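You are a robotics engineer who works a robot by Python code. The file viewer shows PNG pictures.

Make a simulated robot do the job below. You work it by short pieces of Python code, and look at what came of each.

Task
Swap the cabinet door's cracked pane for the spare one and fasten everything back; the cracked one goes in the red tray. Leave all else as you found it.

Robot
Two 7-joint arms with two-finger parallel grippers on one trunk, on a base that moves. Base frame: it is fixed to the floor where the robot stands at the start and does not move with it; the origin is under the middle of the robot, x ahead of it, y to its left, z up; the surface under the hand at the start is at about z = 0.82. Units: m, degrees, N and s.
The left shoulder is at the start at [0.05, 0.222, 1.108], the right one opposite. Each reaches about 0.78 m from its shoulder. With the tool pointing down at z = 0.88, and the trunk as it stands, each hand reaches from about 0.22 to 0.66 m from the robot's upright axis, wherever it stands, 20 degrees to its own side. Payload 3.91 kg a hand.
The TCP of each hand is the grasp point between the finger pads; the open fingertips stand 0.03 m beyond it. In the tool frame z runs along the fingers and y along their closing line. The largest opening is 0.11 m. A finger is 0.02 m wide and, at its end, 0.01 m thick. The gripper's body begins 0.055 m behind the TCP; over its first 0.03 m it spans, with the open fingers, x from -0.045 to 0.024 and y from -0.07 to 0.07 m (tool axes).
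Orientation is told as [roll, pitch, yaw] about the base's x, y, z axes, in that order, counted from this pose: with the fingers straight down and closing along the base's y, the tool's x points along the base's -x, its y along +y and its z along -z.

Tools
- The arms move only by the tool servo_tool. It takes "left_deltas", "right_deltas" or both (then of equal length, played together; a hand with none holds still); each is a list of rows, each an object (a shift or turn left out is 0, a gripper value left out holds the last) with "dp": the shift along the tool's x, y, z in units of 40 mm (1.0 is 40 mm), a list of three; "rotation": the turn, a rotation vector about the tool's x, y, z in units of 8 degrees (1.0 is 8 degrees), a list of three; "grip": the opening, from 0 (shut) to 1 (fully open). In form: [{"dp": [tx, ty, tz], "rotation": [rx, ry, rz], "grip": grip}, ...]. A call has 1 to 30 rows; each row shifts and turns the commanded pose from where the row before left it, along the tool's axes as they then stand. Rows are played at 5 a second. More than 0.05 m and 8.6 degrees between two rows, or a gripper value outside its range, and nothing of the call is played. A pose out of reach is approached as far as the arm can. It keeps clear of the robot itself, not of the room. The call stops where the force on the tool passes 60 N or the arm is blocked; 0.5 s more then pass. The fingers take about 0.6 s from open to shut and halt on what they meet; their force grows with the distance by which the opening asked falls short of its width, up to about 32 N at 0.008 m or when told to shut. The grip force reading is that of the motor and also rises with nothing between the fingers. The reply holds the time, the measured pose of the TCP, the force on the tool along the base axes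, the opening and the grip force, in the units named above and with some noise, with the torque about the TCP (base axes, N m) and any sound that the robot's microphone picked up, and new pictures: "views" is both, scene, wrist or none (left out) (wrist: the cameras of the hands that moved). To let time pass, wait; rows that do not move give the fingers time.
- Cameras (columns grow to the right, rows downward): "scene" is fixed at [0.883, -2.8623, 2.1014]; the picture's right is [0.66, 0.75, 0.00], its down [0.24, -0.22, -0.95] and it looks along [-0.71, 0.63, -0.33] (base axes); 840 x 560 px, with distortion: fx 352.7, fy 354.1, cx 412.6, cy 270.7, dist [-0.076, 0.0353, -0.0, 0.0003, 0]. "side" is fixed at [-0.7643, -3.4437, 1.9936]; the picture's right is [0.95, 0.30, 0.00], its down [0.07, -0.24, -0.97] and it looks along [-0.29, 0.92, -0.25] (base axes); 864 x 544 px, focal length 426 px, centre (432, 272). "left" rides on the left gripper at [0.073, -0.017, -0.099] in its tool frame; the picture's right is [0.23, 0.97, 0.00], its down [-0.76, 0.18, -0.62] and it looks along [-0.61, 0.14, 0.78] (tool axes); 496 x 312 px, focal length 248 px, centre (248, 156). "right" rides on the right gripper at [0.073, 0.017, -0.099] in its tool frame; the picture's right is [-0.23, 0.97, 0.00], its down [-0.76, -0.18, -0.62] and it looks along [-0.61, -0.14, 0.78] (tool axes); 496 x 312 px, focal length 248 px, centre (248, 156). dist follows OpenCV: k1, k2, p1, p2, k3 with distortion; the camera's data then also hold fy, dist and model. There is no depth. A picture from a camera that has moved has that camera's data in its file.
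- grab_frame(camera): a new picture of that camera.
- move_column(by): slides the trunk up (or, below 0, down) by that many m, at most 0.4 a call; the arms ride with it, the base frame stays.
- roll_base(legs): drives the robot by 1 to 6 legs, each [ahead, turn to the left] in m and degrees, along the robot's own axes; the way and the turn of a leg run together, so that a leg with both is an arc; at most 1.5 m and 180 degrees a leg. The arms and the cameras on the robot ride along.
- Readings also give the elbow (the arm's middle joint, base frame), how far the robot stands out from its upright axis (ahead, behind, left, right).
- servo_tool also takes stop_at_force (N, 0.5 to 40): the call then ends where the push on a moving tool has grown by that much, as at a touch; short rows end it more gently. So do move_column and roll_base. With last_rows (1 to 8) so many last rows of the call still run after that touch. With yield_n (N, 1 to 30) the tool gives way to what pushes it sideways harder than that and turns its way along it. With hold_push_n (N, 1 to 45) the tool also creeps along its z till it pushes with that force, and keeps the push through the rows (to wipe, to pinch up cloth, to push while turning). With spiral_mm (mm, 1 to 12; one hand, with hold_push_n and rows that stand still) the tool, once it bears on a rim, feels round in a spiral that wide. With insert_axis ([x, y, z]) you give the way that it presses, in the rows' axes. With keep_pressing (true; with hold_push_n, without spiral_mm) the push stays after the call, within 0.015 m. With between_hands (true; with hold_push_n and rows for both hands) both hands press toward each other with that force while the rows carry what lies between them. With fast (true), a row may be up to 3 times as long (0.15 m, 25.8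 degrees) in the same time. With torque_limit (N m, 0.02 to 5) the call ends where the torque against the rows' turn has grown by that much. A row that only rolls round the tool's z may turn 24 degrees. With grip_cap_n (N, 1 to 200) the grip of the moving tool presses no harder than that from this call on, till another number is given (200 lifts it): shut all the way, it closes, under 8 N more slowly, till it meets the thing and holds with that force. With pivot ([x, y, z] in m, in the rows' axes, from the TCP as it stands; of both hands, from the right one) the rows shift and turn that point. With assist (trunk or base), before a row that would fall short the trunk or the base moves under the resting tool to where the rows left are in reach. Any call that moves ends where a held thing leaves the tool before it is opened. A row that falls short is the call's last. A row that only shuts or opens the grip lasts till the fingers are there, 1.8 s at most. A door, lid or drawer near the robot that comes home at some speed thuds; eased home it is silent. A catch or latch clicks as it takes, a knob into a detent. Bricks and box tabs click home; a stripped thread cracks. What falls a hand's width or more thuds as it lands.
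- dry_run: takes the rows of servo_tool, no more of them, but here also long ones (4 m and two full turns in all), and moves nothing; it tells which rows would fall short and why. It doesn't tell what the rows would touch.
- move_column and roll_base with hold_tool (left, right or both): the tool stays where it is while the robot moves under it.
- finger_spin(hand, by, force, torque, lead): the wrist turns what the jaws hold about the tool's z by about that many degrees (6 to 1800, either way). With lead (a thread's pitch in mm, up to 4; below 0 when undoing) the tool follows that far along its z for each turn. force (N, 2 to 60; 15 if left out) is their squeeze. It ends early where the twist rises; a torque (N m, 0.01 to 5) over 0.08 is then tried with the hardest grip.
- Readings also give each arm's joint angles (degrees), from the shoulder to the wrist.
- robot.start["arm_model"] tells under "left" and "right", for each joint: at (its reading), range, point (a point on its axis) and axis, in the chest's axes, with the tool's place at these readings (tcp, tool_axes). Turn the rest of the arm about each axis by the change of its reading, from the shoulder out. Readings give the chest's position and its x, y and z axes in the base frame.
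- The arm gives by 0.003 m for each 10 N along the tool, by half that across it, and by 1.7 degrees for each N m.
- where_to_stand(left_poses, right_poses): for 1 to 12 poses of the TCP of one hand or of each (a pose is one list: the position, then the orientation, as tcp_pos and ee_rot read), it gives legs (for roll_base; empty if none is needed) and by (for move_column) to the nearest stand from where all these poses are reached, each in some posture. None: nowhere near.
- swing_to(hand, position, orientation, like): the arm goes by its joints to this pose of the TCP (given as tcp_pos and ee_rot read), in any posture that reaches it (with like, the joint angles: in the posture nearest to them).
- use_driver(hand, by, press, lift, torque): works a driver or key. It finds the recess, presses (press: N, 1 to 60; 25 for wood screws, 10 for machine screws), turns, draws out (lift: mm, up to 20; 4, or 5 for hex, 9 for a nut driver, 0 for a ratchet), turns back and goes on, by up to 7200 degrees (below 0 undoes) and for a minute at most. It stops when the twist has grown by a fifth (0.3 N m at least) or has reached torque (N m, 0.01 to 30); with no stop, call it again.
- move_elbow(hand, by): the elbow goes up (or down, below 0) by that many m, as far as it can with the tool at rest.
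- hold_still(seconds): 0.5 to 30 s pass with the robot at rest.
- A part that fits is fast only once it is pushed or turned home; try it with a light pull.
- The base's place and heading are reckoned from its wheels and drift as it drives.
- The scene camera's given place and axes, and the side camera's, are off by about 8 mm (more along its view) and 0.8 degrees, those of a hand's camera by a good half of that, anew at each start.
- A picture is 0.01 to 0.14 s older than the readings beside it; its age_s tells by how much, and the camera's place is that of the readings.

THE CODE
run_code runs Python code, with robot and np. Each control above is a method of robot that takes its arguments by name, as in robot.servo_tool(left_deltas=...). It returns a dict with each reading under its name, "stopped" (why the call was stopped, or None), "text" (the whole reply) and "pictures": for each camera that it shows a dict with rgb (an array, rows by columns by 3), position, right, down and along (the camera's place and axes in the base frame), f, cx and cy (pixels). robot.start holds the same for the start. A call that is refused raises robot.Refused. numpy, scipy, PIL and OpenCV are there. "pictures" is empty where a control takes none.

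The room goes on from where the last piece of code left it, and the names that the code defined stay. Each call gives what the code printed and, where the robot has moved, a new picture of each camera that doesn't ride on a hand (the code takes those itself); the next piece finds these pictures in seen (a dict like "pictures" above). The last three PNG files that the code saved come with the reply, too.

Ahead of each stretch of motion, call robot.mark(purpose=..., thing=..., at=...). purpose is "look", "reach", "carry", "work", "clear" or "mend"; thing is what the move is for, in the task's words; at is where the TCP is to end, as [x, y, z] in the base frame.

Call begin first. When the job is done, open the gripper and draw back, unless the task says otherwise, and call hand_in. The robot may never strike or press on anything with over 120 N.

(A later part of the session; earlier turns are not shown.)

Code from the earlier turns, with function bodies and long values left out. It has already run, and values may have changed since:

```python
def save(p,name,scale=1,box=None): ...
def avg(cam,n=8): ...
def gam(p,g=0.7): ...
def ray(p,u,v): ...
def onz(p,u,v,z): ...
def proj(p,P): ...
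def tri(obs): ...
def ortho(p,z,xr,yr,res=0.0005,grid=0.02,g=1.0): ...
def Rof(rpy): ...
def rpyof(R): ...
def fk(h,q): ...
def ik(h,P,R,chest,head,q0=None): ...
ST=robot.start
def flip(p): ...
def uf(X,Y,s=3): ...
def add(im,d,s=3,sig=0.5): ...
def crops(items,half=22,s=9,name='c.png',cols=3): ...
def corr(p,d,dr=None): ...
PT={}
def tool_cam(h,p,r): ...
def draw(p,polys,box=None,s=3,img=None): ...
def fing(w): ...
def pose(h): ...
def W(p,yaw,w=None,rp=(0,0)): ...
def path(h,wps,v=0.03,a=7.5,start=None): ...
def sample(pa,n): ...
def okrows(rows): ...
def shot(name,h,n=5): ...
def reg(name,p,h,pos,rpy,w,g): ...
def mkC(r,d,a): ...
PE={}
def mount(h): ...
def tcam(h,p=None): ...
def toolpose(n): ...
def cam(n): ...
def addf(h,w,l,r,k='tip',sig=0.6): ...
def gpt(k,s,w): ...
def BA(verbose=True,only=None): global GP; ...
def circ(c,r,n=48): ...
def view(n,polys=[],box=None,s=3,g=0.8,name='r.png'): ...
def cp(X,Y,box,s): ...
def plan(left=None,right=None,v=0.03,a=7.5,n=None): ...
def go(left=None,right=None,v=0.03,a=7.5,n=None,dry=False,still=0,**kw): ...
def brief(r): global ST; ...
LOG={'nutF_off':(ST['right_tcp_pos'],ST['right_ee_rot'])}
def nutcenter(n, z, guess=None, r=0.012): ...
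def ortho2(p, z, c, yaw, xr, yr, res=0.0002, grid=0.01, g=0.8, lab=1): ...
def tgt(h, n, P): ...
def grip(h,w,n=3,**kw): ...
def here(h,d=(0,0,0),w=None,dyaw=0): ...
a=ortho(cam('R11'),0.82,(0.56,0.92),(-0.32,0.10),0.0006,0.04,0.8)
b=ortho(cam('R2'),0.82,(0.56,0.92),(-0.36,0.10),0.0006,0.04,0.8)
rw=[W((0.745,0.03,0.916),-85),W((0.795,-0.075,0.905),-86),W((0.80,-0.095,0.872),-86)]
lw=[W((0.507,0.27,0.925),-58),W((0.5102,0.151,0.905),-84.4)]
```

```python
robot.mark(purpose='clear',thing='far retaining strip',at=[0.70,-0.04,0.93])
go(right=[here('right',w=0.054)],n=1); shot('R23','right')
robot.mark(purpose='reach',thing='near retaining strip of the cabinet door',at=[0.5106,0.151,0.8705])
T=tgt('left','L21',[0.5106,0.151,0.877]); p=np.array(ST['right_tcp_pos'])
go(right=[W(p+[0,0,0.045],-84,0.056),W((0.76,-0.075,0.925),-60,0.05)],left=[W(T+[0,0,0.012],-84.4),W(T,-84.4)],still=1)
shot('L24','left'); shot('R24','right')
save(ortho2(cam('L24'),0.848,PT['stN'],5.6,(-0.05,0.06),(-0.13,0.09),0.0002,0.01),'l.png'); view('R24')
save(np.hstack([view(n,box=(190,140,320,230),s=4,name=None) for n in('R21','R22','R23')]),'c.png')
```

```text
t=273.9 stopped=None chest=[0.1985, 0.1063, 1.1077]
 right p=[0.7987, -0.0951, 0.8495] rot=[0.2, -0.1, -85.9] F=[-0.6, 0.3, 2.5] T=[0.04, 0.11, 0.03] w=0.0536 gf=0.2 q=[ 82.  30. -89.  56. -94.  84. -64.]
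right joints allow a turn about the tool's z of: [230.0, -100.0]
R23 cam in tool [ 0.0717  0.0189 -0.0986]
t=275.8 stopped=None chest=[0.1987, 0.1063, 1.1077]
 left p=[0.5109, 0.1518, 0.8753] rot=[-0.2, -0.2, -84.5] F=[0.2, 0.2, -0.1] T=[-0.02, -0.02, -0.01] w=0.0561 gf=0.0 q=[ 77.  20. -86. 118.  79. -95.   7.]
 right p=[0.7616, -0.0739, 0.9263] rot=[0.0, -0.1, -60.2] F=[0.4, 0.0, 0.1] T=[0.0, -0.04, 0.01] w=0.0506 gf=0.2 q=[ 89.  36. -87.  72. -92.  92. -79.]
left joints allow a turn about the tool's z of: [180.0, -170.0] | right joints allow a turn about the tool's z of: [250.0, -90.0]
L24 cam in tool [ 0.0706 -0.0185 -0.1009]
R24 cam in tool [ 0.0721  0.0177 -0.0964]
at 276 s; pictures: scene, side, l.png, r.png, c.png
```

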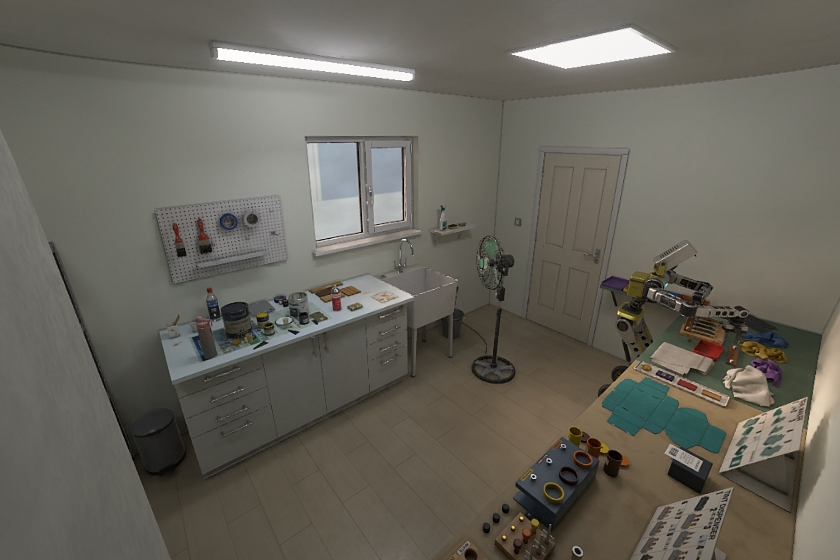

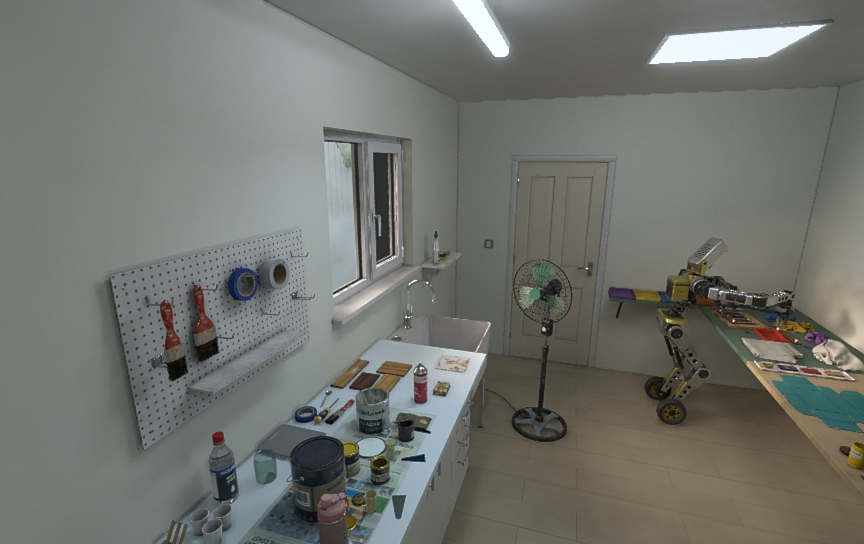

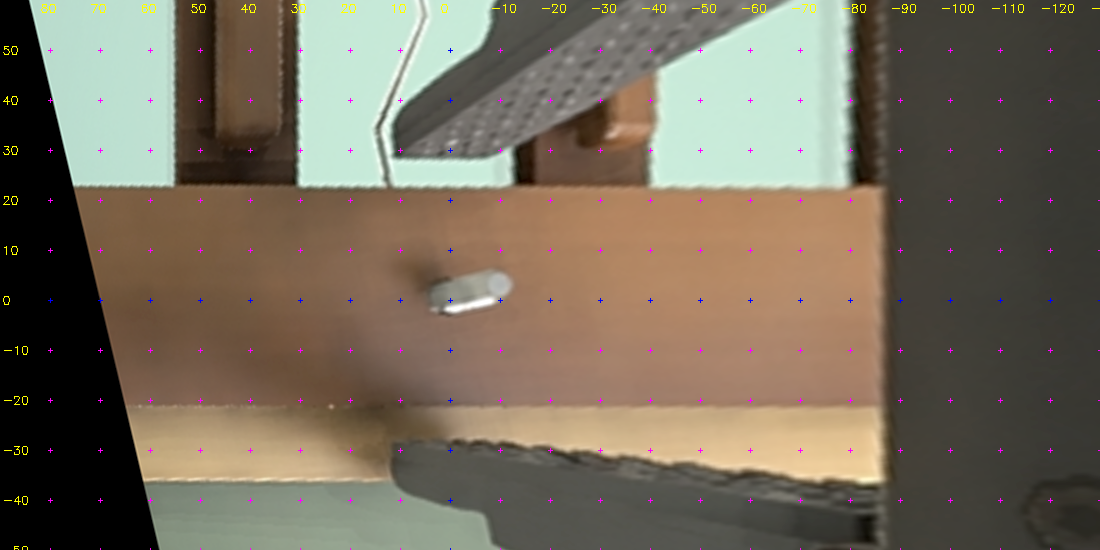

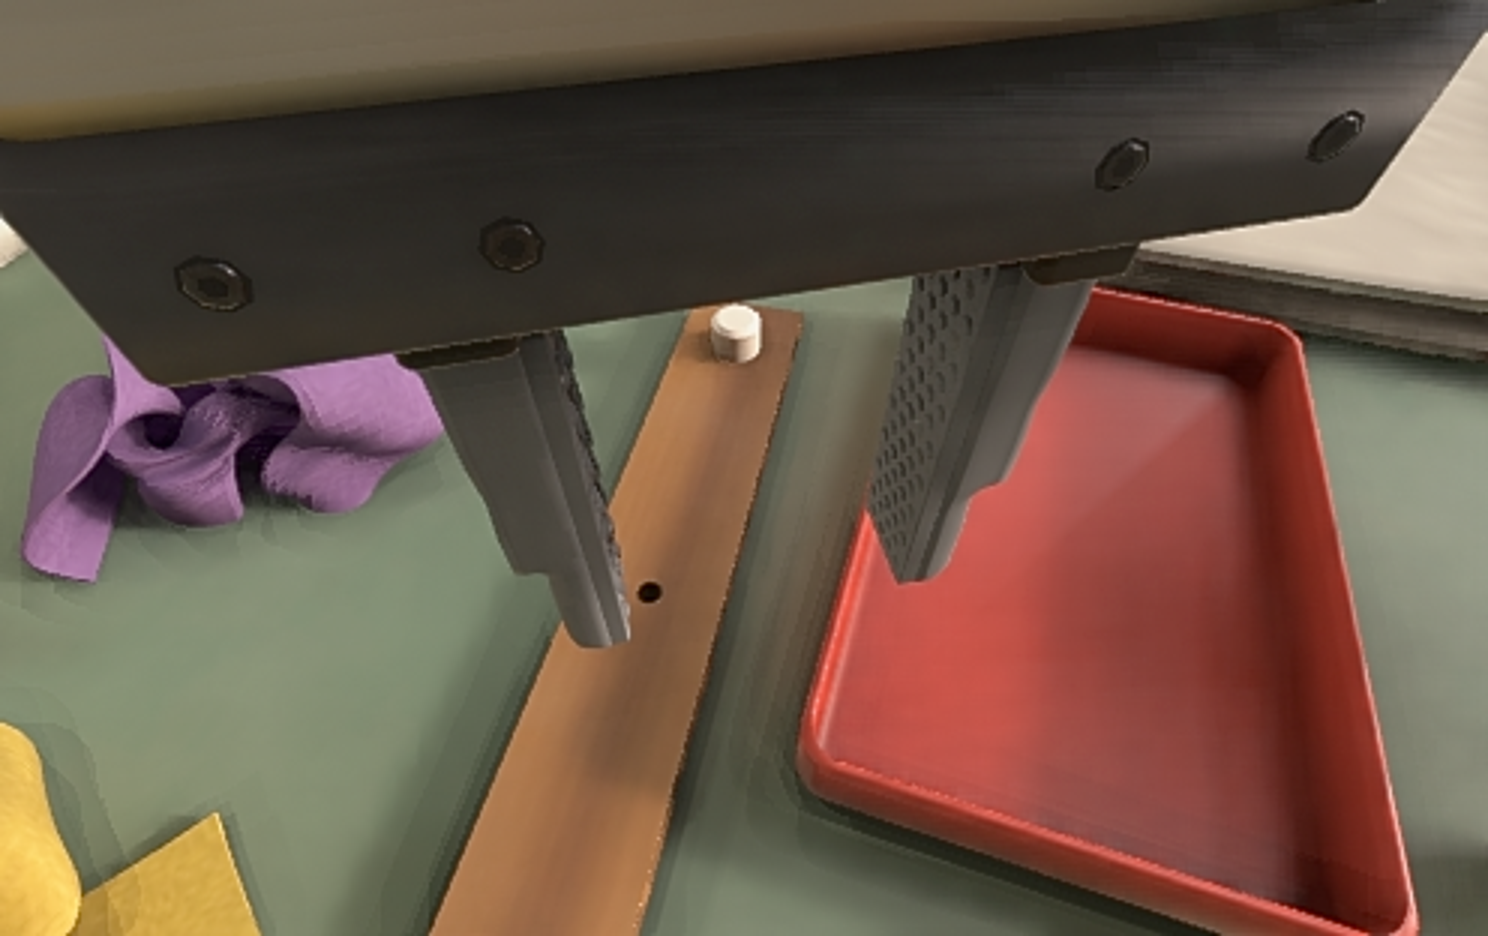

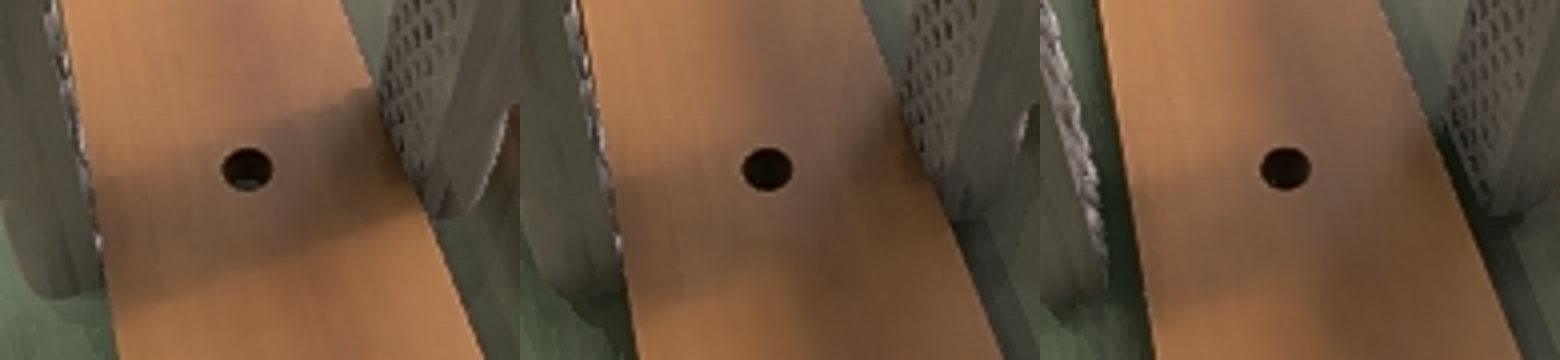

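```python
go(left=[W(np.array(ST['left_tcp_pos'])+[0.0003,0,-0.006],-84.4,0.050)],n=3)
grip('left',0.0)
shot('L25','left',8); LOG['batN_grasp']=(ST['left_tcp_pos'],ST['left_ee_rot'])
F=np.array(ST['left_contact_force'])
if np.linalg.norm(F)<4:
    robot.mark(purpose='carry',thing='near retaining strip',at=[0.755,0.36,0.851])
    go(left=[here('left',(0,0,0.038))],v=0.005,stop_at_force=22,still=1)
shot('L26','left',8); view('L26',name='l.png');
```

```text
t=276.6 stopped=None chest=[0.1987, 0.1064, 1.1077]
 left p=[0.5114, 0.1508, 0.8703] rot=[0.2, 0.1, -84.0] F=[0.2, 0.3, 1.6] T=[-0.04, 0.03, -0.02] w=0.05 gf=0.0 q=[ 76.  20. -87. 118.  78. -95.   8.]
left joints allow a turn about the tool's z of: [180.0, -170.0]
t=278.0 stopped=None chest=[0.1987, 0.1063, 1.1077]
 left p=[0.5112, 0.1508, 0.8705] rot=[0.1, 0.1, -84.0] F=[0.0, -0.2, 0.1] T=[0.0, 0.01, -0.02] w=0.0438 gf=32.0 q=[ 76.  20. -87. 118.  78. -95.   8.]
left joints allow a turn about the tool's z of: [180.0, -170.0]
L25 cam in tool [ 0.0721 -0.0185 -0.1002]
t=280.2 stopped=None chest=[0.1987, 0.1063, 1.1077]
 left p=[0.5106, 0.1497, 0.9078] rot=[0.1, 0.1, -84.0] F=[0.7, 0.0, -0.2] T=[0.03, 0.01, -0.03] w=0.0438 gf=31.4 q=[ 80.  20. -83. 118.  83. -98.   9.]
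left joints allow a turn about the tool's z of: [180.0, -160.0] | heard: pop, pop
L26 cam in tool [ 0.0732 -0.0176 -0.1006]
at 280 s; pictures: scene, side, l.png
```

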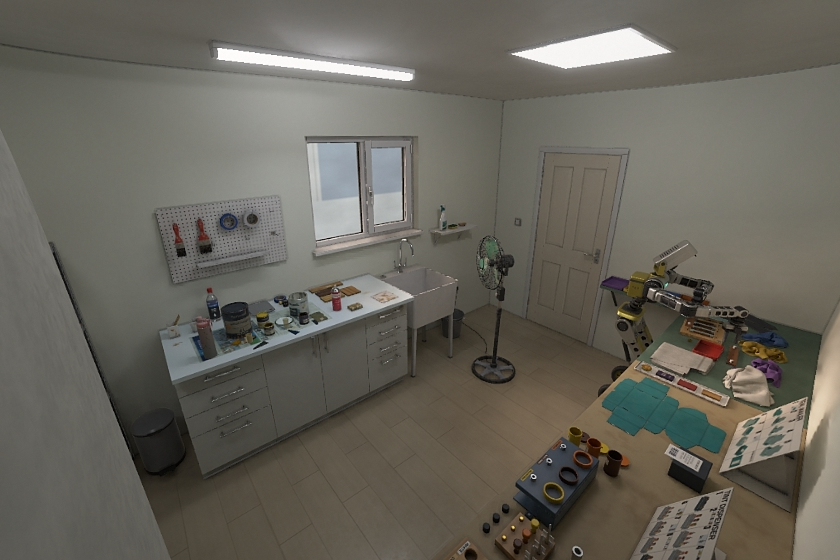

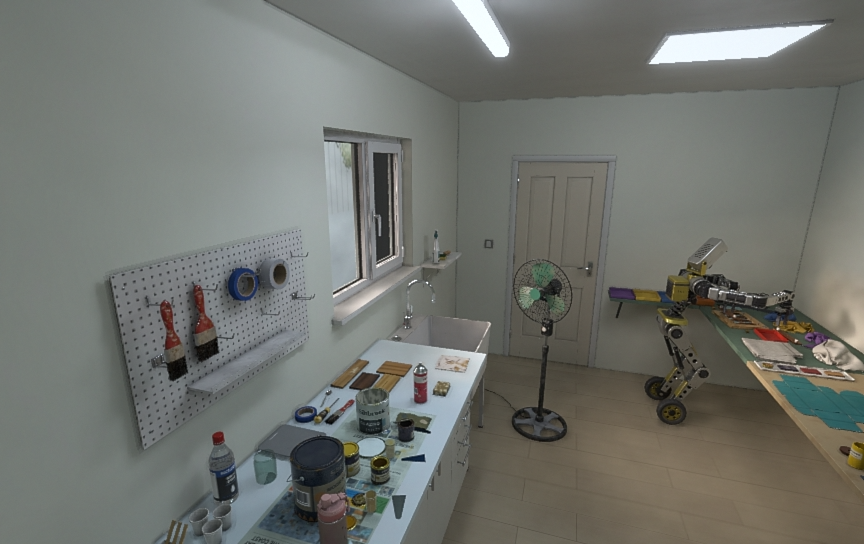

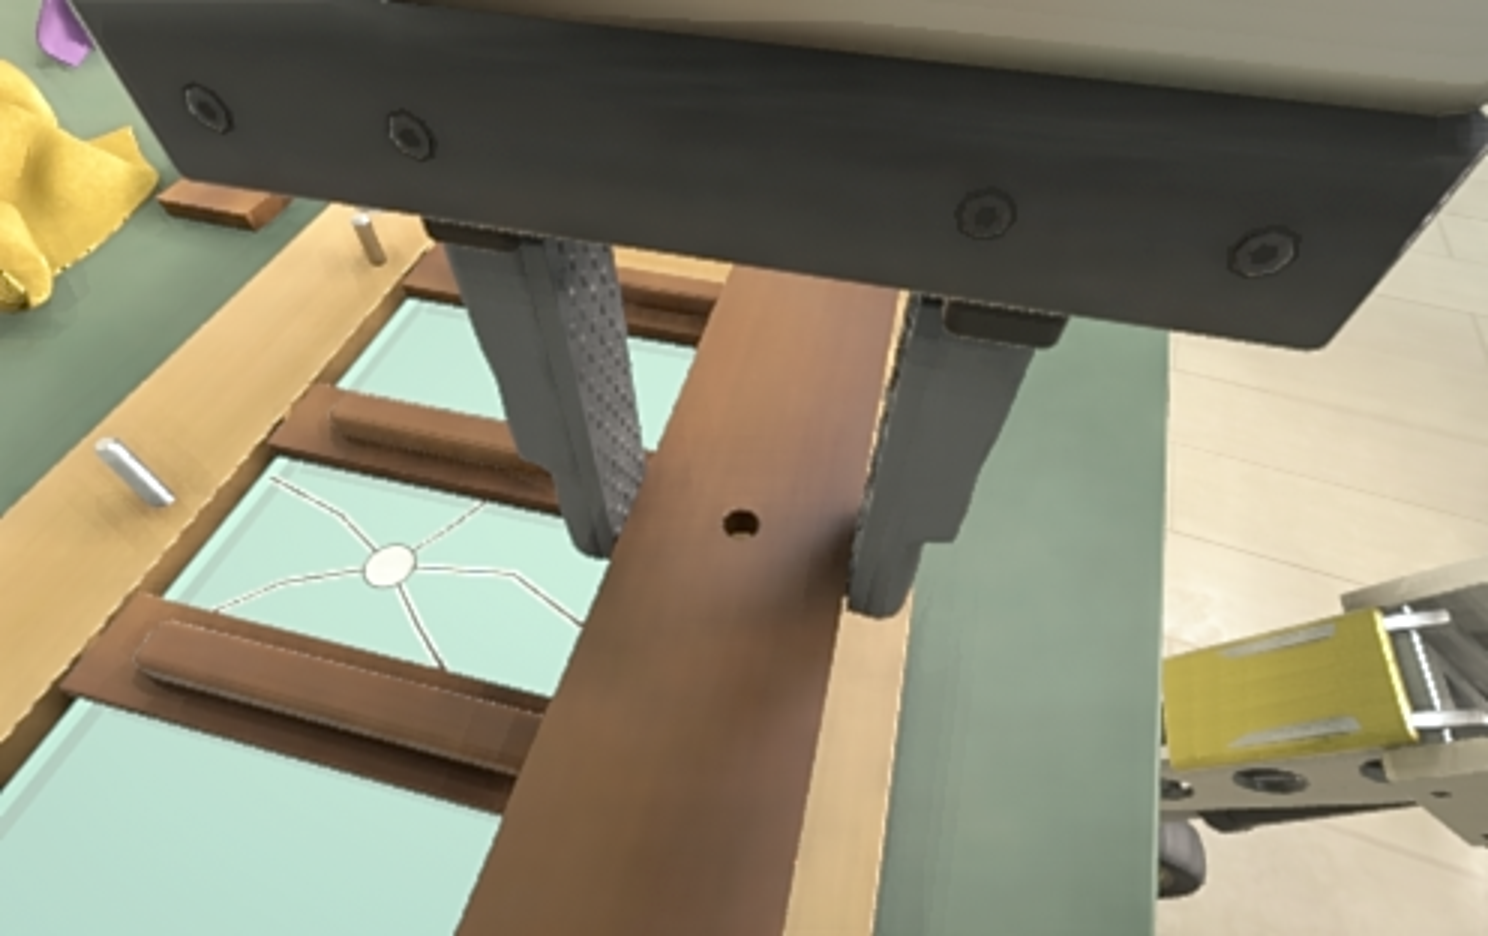

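```python
LOG['batN_above']=(ST['left_tcp_pos'],ST['left_ee_rot'])
lw=[W((0.56,0.20,0.918),-84.5),W((0.73,0.33,0.915),-86),W((0.757,0.345,0.868),-86)]
rw=[W((0.70,-0.05,0.938),-28,0.04),W((0.62,0.02,0.935),5.6,0.03)]
go(left=lw,right=rw,dry=True,v=0.025)
go(left=lw,right=rw,still=1,v=0.025); shot('L27','left'); shot('R27','right',8)
go(left=[here('left',(0,0,-0.022))],v=0.003,stop_at_force=2.5)
LOG['batN_down']=(ST['left_tcp_pos'],ST['left_ee_rot'])
view('L27',name='l.png'); view('R27');
```

```text
15 every row is in reach
t=283.9 stopped=None chest=[0.1999, 0.1065, 1.1095]
 left p=[0.758, 0.345, 0.8677] rot=[0.0, -0.1, -86.2] F=[-0.9, 0.0, -0.3] T=[0.0, -0.01, -0.02] w=0.0438 gf=31.7 q=[ 80.  26. -80.  59.  80. -89. -58.]
 right p=[0.6202, 0.0219, 0.9331] rot=[0.0, 0.0, 5.9] F=[0.3, 0.6, 0.9] T=[0.01, 0.03, 0.0] w=0.0307 gf=0.0 q=[  89.   37.  -86.  108.  -90.   93. -110.]
left joints allow a turn about the tool's z of: [110.0, -230.0] | right joints allow a turn about the tool's z of: [280.0, -60.0]
L27 cam in tool [ 0.0716 -0.019  -0.0993]
R27 cam in tool [ 0.0734  0.0158 -0.0968]
t=286.2 stopped=stopped in row 9 (left hand): the force on the tool changed by as much as was asked; the commanded pose now lies on the row's line, as far along as the tool got chest=[0.1998, 0.1065, 1.1094]
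 left p=[0.7579, 0.3443, 0.8513] rot=[0.0, 0.0, -86.2] F=[-0.5, 0.6, 0.6] T=[0.07, 0.0, 0.0] w=0.0438 gf=31.6 q=[ 78.  25. -81.  58.  79. -88. -58.]
left joints allow a turn about the tool's z of: [110.0, -230.0] | stopped in row 9 (left hand): the force on the tool changed by as much as was asked; the commanded pose now lies on the row's line, as far along as the tool got
at 286 s; pictures: scene, side, l.png, r.png
```

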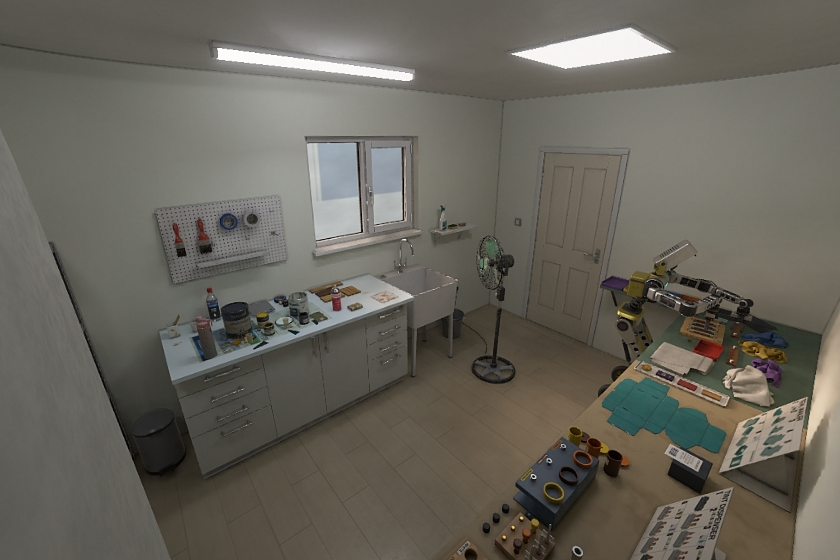

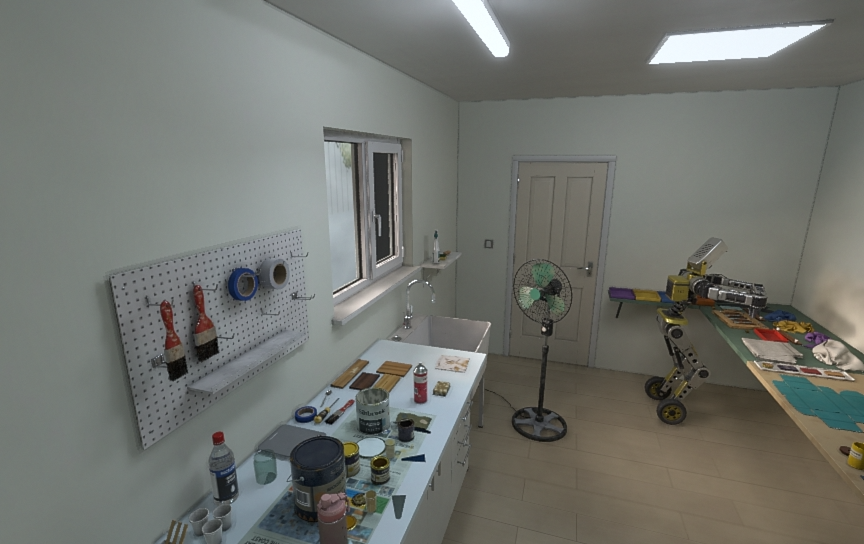

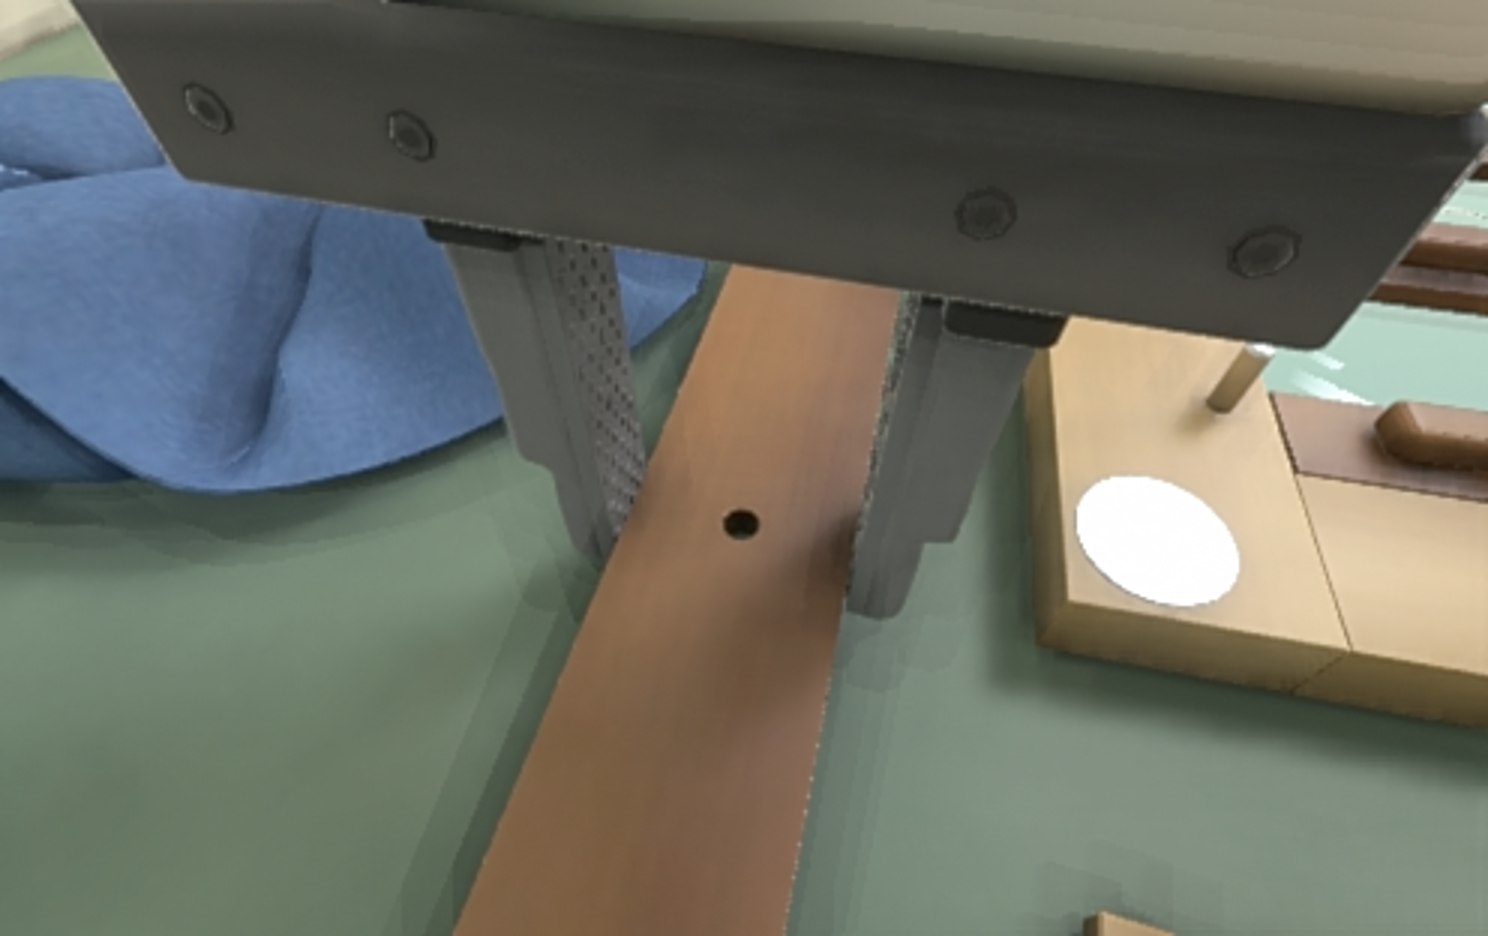

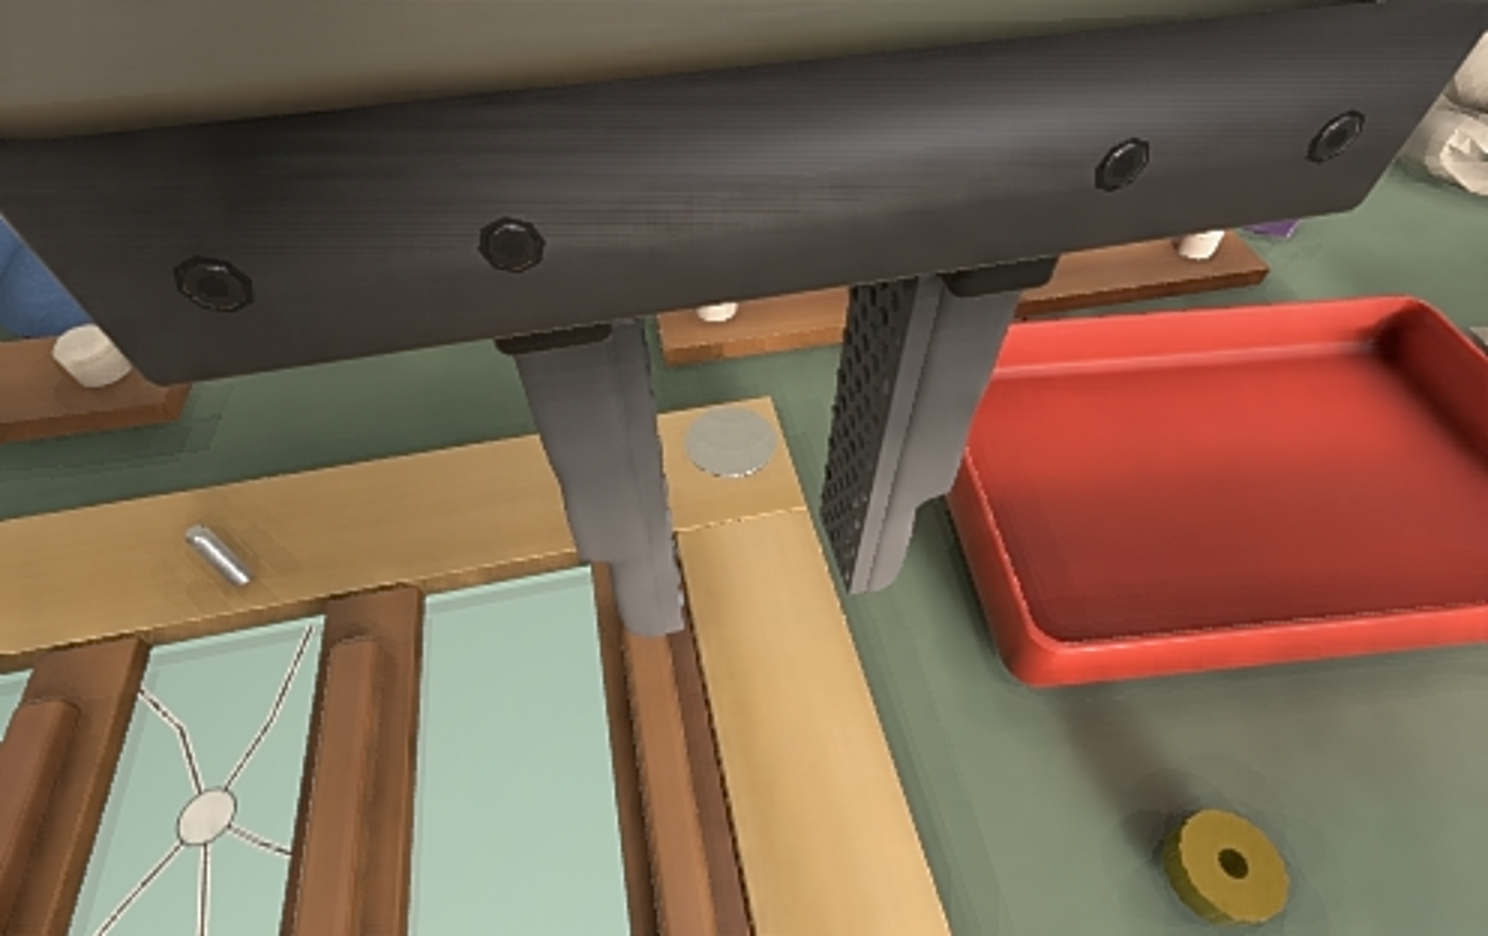

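```python
robot.mark(purpose='clear',thing='near retaining strip',at=[0.62,0.36,0.935])
go(left=[here('left',w=0.054)],n=1); shot('L28','left')
robot.mark(purpose='reach',thing='glazing bead right of the cracked pane',at=[0.5958,0.121,0.871])
p=np.array(ST['left_tcp_pos'])
go(left=[W(p+[0,0,0.045],-82,0.054),W((0.70,0.36,0.932),-45,0.045),W((0.61,0.36,0.935),0,0.03)],right=[W((0.60,0.10,0.925),5.6),W((0.5958,0.121,0.905),5.6)],still=1)
shot('L29','left',8); shot('R29','right',8); view('L29',name='l.png'); view('R29');
```

```text
t=287.1 stopped=None chest=[0.1998, 0.1065, 1.1095]
 left p=[0.7579, 0.3443, 0.8513] rot=[0.0, 0.0, -86.2] F=[0.1, 0.5, 0.0] T=[-0.01, -0.01, 0.0] w=0.0534 gf=0.1 q=[ 78.  25. -81.  58.  79. -88. -58.]
left joints allow a turn about the tool's z of: [110.0, -230.0]
L28 cam in tool [ 0.0722 -0.0188 -0.0983]
t=290.9 stopped=None chest=[0.1991, 0.1061, 1.1083]
 left p=[0.61, 0.361, 0.9353] rot=[0.1, 0.1, 0.2] F=[-0.8, -0.5, 0.1] T=[-0.01, 0.03, 0.02] w=0.0297 gf=0.2 q=[  79.   51.  -73.  107.   86. -100.   50.]
 right p=[0.5935, 0.1209, 0.9071] rot=[0.0, 0.0, 5.7] F=[-0.9, 0.5, 1.0] T=[0.0, 0.01, -0.01] w=0.0307 gf=0.1 q=[ 87.  19. -89. 101. -93.  91. -99.]
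left joints allow a turn about the tool's z of: [220.0, -120.0] | right joints allow a turn about the tool's z of: [270.0, -70.0]
L29 cam in tool [ 0.0748 -0.0186 -0.1004]
R29 cam in tool [ 0.0716  0.0172 -0.096 ]
at 291 s; pictures: scene, side, l.png, r.png
```

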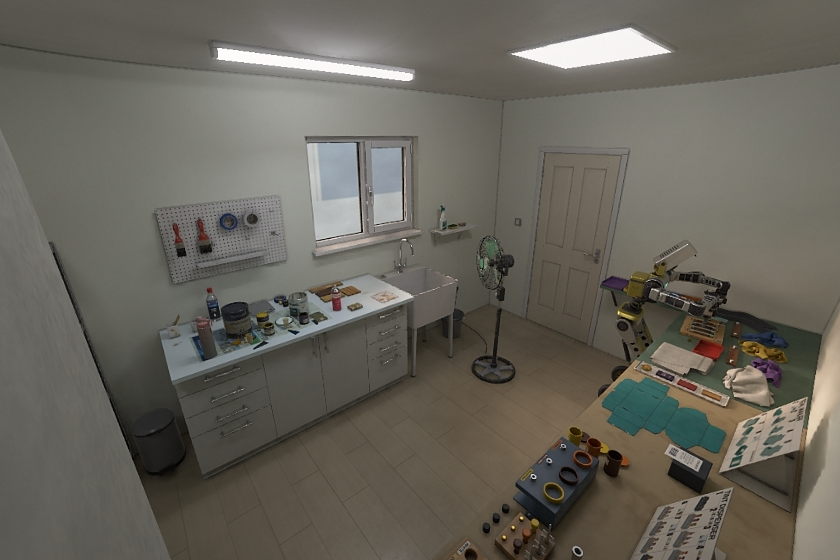

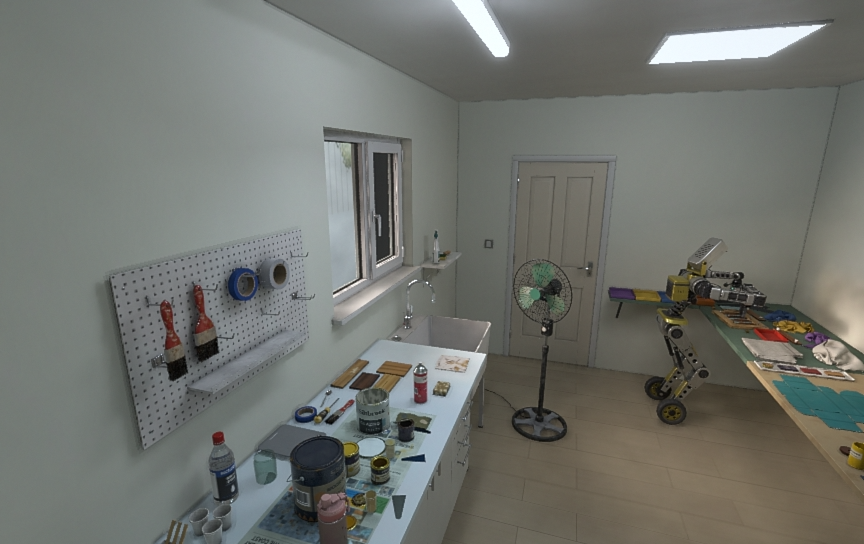

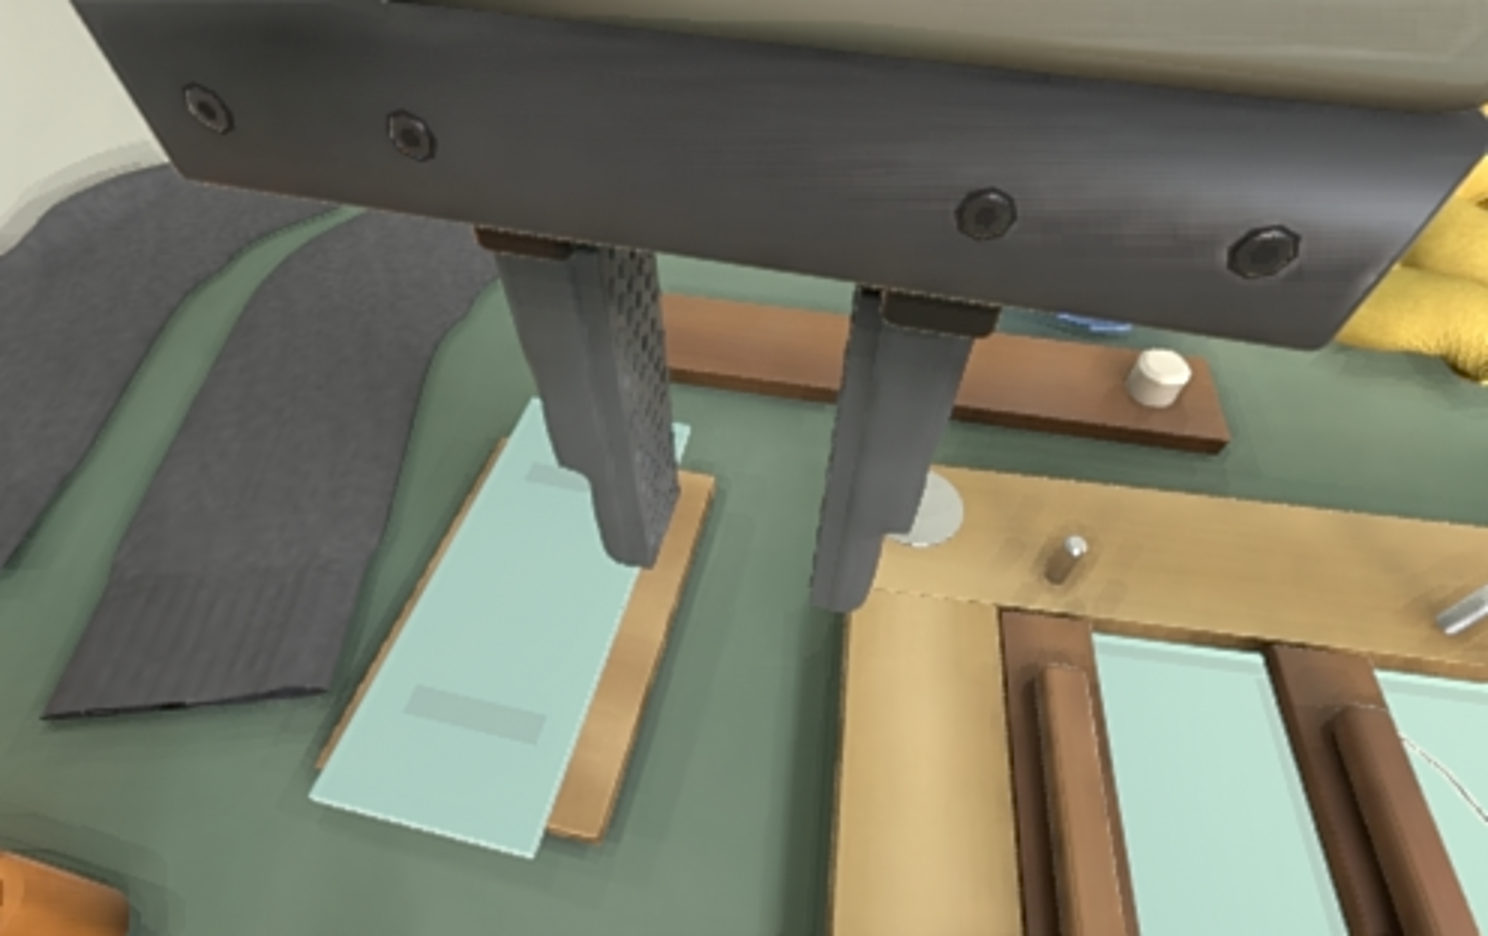

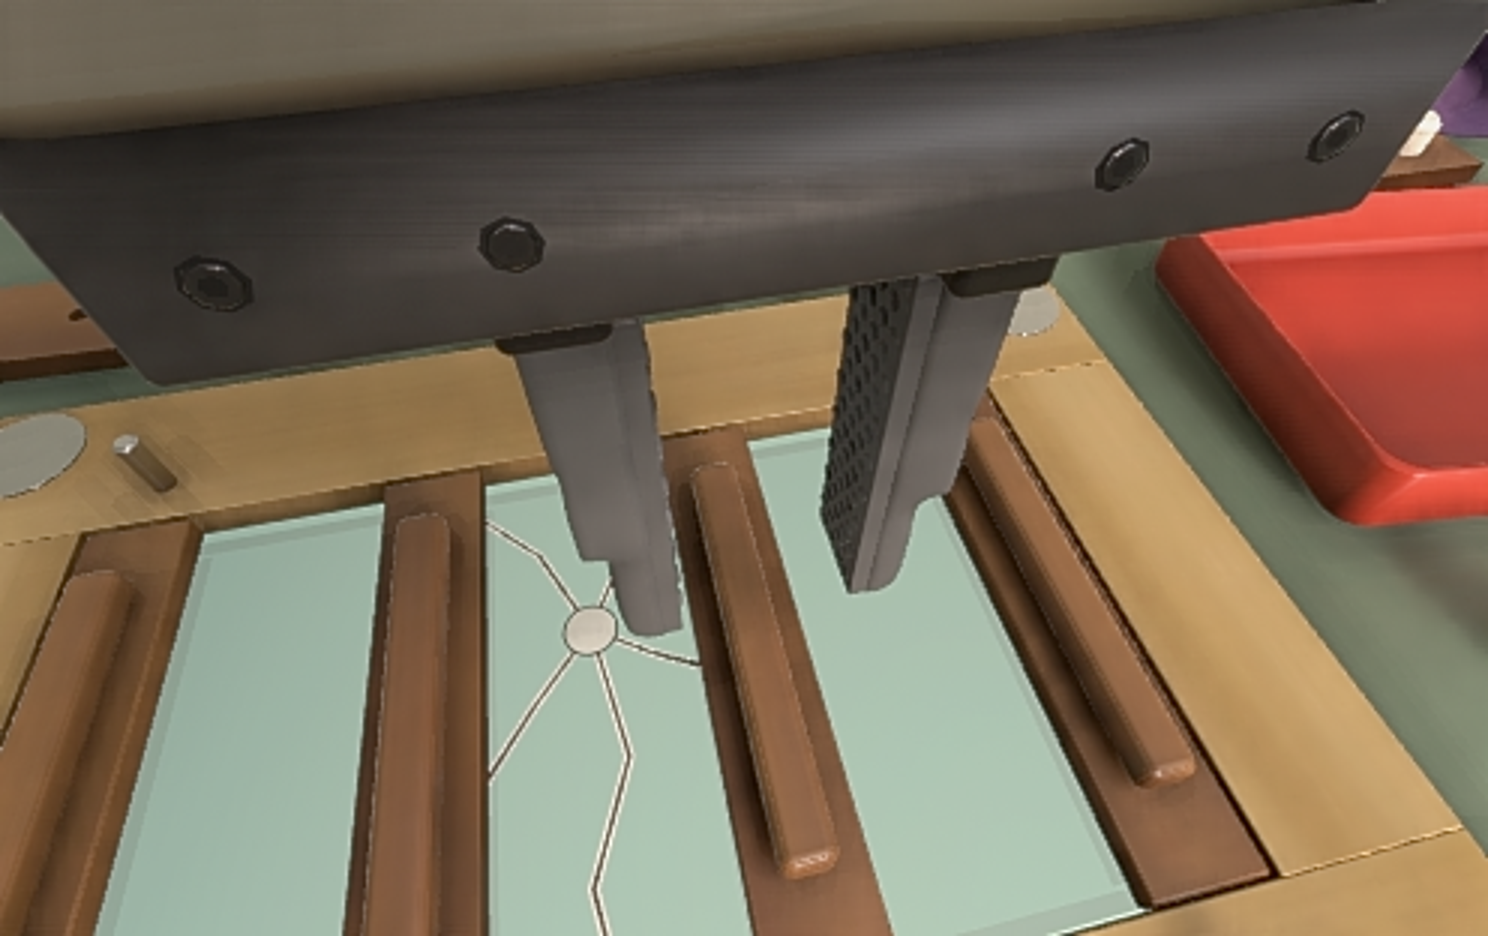

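```python
add('R29',dict(crack=(590,631),c1=(630,758),c2=(594,889),c3=(540,556),pFL=(126,442),jFR=(1105,359),jNR=(1463,828),iFR=(989,379),iNR=(1281,876),iFL=(80,533),b2FL=(386,487),b2FR=(480,472),b3FR=(743,429),b1FR=(192,519)))
add('L29',dict(pFL=(1075,544),iFL=(999,606),b1FR=(1089,618),b2FL=(1277,646),b2FR=(1368,655),sNL=(310,797),sNR=(535,856),sFL=(533,398),sFR=(690,425),wFR=(714,477),wNR=(602,836)))
add('R27',dict(stF=(196,532),crack=(207,817),c3=(183,727),dFR=(771,398),jFR=(806,508),iFR=(679,532),b3FR=(418,587),b3FL=(330,600),b2FR=(140,637),b2FL=(42,653)))
add('L21',dict(b2FL=(52,682),b2FR=(124,586),b3FL=(258,436),b3FR=(303,379),pFR=(349,212)))
add('L27',dict(pFL=(1260,350),iFL=(1294,473),dFL=(1066,601),b1FR=(1270,392),jFL=(1351,651)))
BA()
```

```text
rms 0.7472600586878285 grip res [-0.6 -0.7  0.1 -0.3  0.2  0.2 -0.5  0.6 -0.3 -0.1  0.1 -0.  -0.1  0.4 -0.4 -0.1  0.6  0.9  0.1  0.2  0.4  0.6  0.2  0.7  0.2  0.8 -0.4 -0.4  0.   0.5 -0.4
 -1.2  0.1 -0.2 -0.2  1.2 -0.  -1.1 -0.3 -0.6 -0.2  0.2 -0.5  0.7 -0.3  0.8  1.4 -2.  -0.2  0.8  0.4 -0.   0.3  0.1 -0.5  0.   1.4 -0.3  1.7 -0.1  0.6 -1.6
  0.9 -1. ]
left [ 5.4 -0.8  0.7] [ 0.45  0.09 -0.28] sd [0.5 0.3 1.7] [0.07 0.13 0.09]
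right [0.3 1.9 1. ] [-0.13 -0.   -0.31] sd [0.5 0.3 1.7] [0.07 0.14 0.09]
GP [ 22.7  25.3 -64.3  46.2   9.6  29.5   1.   -0.2] drift [-0.001  -0.0032  0.0043] [-0.0005 -0.0003  0.0011]
{'L0': [-0.1, -0.1, 0.1], 'L11': [0.6, -0.6, 0.3], 'L12': [0.5, 0.6, -0.1], 'L2': [-0.1, 0.3, -0.2], 'L21': [-1.1, -0.2, -0.7], 'L27': [0.3, 0.1, -0.1], 'L29': [0.2, -0.3, 0.4], 'L9': [-0.1, -0.0, 0.6], 'R0': [0.1, 0.1, 0.1], 'R1': [-0.0, -0.0, 0.1], 'R11': [-1.7, 0.6, -0.3], 'R15': [0.2, 0.2, -0.6], 'R2': [0.9, 1.2, 0.1], 'R27': [-0.2, -0.5, 0.8], 'R29': [0.7, -0.1, -0.4], 'R3': [-0.5, -1.3, 0.1], 'R4': [-0.2, 0.3, -0.1], 'R5': [0.0, -0.2, 0.1]}
b1FR [0.6507 0.2667 0.8388] [0.5 0.5 1.8]
b2FL [0.6553 0.2156 0.8385] [0.5 0.4 1.8]
b2FR [0.6584 0.1909 0.8383] [0.5 0.4 1.8]
b3FL [0.6627 0.1395 0.8386] [0.6 0.5 1.8]
b3FR [0.6652 0.1152 0.8381] [0.7 0.5 1.9]
bfNL [0.6391 0.2984 0.8473] [1.  0.5 2.1]
bfNR [0.6652 0.0306 0.8488] [0.8 0.9 2.2]
bnFL [0.5187 0.2869 0.8494] [0.7 0.5 2.2]
bnFR [0.5453 0.0178 0.8473] [0.5 1.2 2. ]
bnNL [0.4752 0.2823 0.8474] [0.7 0.6 2.5]
bnNR [0.5019 0.014  0.8479] [0.6 1.4 2.1]
c1 [0.5755 0.1514 0.832 ] [0.3 0.4 1.8]
c2 [0.55   0.1592 0.8321] [0.4 0.4 1.8]
c3 [0.6318 0.1742 0.8316] [0.3 0.4 1.8]
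crack [0.6082 0.1604 0.8318] [0.3 0.3 1.7]
dFL [0.6949 0.339  0.8387] [0.5 0.5 1.8]
dFR [0.7277 0.0007 0.839 ] [1.  0.6 2.1]
dNL [0.4562 0.3162 0.8383] [0.6 0.8 2.6]
iFL [0.6488 0.2928 0.8398] [0.5 0.5 1.8]
iFR [0.6724 0.0374 0.8419] [1.1 0.6 2.2]
jFR [ 0.6787 -0.0035  0.8393] [0.7 0.6 2. ]
jNL [0.5069 0.3204 0.8371] [0.6 0.5 2.3]
jNR [ 0.5385 -0.02    0.8368] [0.5 1.6 2.4]
kFL [0.6625 0.2758 0.8617] [0.6 0.4 1.8]
kFR [0.6844 0.0569 0.8617] [0.5 0.6 1.8]
kNL [0.5006 0.2602 0.8602] [0.5 0.5 2.1]
kNR [0.5213 0.0406 0.8617] [0.5 1.1 2. ]
pFL [0.6631 0.2765 0.8573] [0.5 0.5 1.8]
sFL [0.6917 0.456  0.8421] [2.3 1.5 3.1]
sFR [0.6958 0.3992 0.8377] [2.3 0.8 3.1]
sNL [0.5546 0.4548 0.8419] [0.6 1.  2.5]
sNR [0.5562 0.3979 0.8367] [0.5 0.6 2.1]
stF [0.6735 0.1665 0.8632] [0.3 0.4 1.7]
stN [0.5103 0.151  0.8635] [0.4 0.4 1.7]
wFR [0.6851 0.3877 0.8254] [1.7 0.7 2.6]
wNR [0.5657 0.3863 0.8246] [0.6 0.5 2.2]
bad [('R1', 'kFR', array([-2.2, -0.1])), ('R1', 'sNR', array([ 0.4, -1.1])), ('L9', 'bnFL', array([ 0.2, -1.1])), ('L9', 'wNR', array([-0.2,  1.8])), ('L21', 'b2FR', array([-1.3, -0.5])), ('L21', 'b3FR', array([-1.,  0.]))]
at 291 s; pictures: none, as the robot has not moved
```

```python
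DC=(PT['stN']+PT['stF'])/2; DY=5.6
def D(x,y,z): a=np.radians(DY); return np.array([DC[0]+x*np.cos(a)-y*np.sin(a),DC[1]+x*np.sin(a)+y*np.cos(a),z])
def Dinv(P): a=np.radians(DY); d=np.array(P)[:2]-DC[:2]; return np.round(np.array([d[0]*np.cos(a)+d[1]*np.sin(a),-d[0]*np.sin(a)+d[1]*np.cos(a),P[2]])*1e3,1)
print(DC,{k:Dinv(PT[k]).tolist() for k in ('stN','stF','pFL','kFL','kFR','kNL','kNR','b2FL','b2FR','b3FL','b3FR','b1FR','iFL','iFR','dFL','dFR','dNL')})
print(Dinv(toolpose('R29')[0]))
save(ortho2(cam('R29'),0.8385,DC,DY,(-0.08,0.10),(-0.14,0.14),0.0002,0.01),'r.png')
print(Dinv(tri([(cam('R29'),*uf(715,467)),(cam('R27'),*uf(355,640))])[0]),Dinv(tri([(cam('R29'),*uf(423,516)),(cam('R27'),*uf(50,703)),(cam('L29'),*uf(1368,710))])[0]))
```

```text
[0.5919259  0.15872136 0.86333893] {'stN': [-82.0, 0.2, 863.5], 'stF': [82.0, -0.2, 863.2], 'pFL': [82.3, 110.2, 857.3], 'kFL': [81.6, 109.6, 861.7], 'kFR': [82.1, -110.3, 861.7], 'kNL': [-81.0, 109.9, 860.2], 'kNR': [-81.8, -110.6, 861.7], 'b2FL': [68.6, 50.5, 838.5], 'b2FR': [69.3, 25.6, 838.3], 'b3FL': [68.6, -26.0, 838.6], 'b3FR': [68.7, -50.5, 838.1], 'b1FR': [69.0, 101.7, 838.8], 'iFL': [69.7, 127.9, 839.8], 'iFR': [68.2, -128.6, 841.9], 'dFL': [120.1, 169.4, 838.7], 'dFR': [119.7, -170.5, 839.0], 'dNL': [-119.7, 169.9, 838.3]}
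[ -1.4 -38.  906.7]
[ 48.3 -38.8 848.3] [ 49.3  37.4 845.9]
at 291 s; pictures: r.png
```

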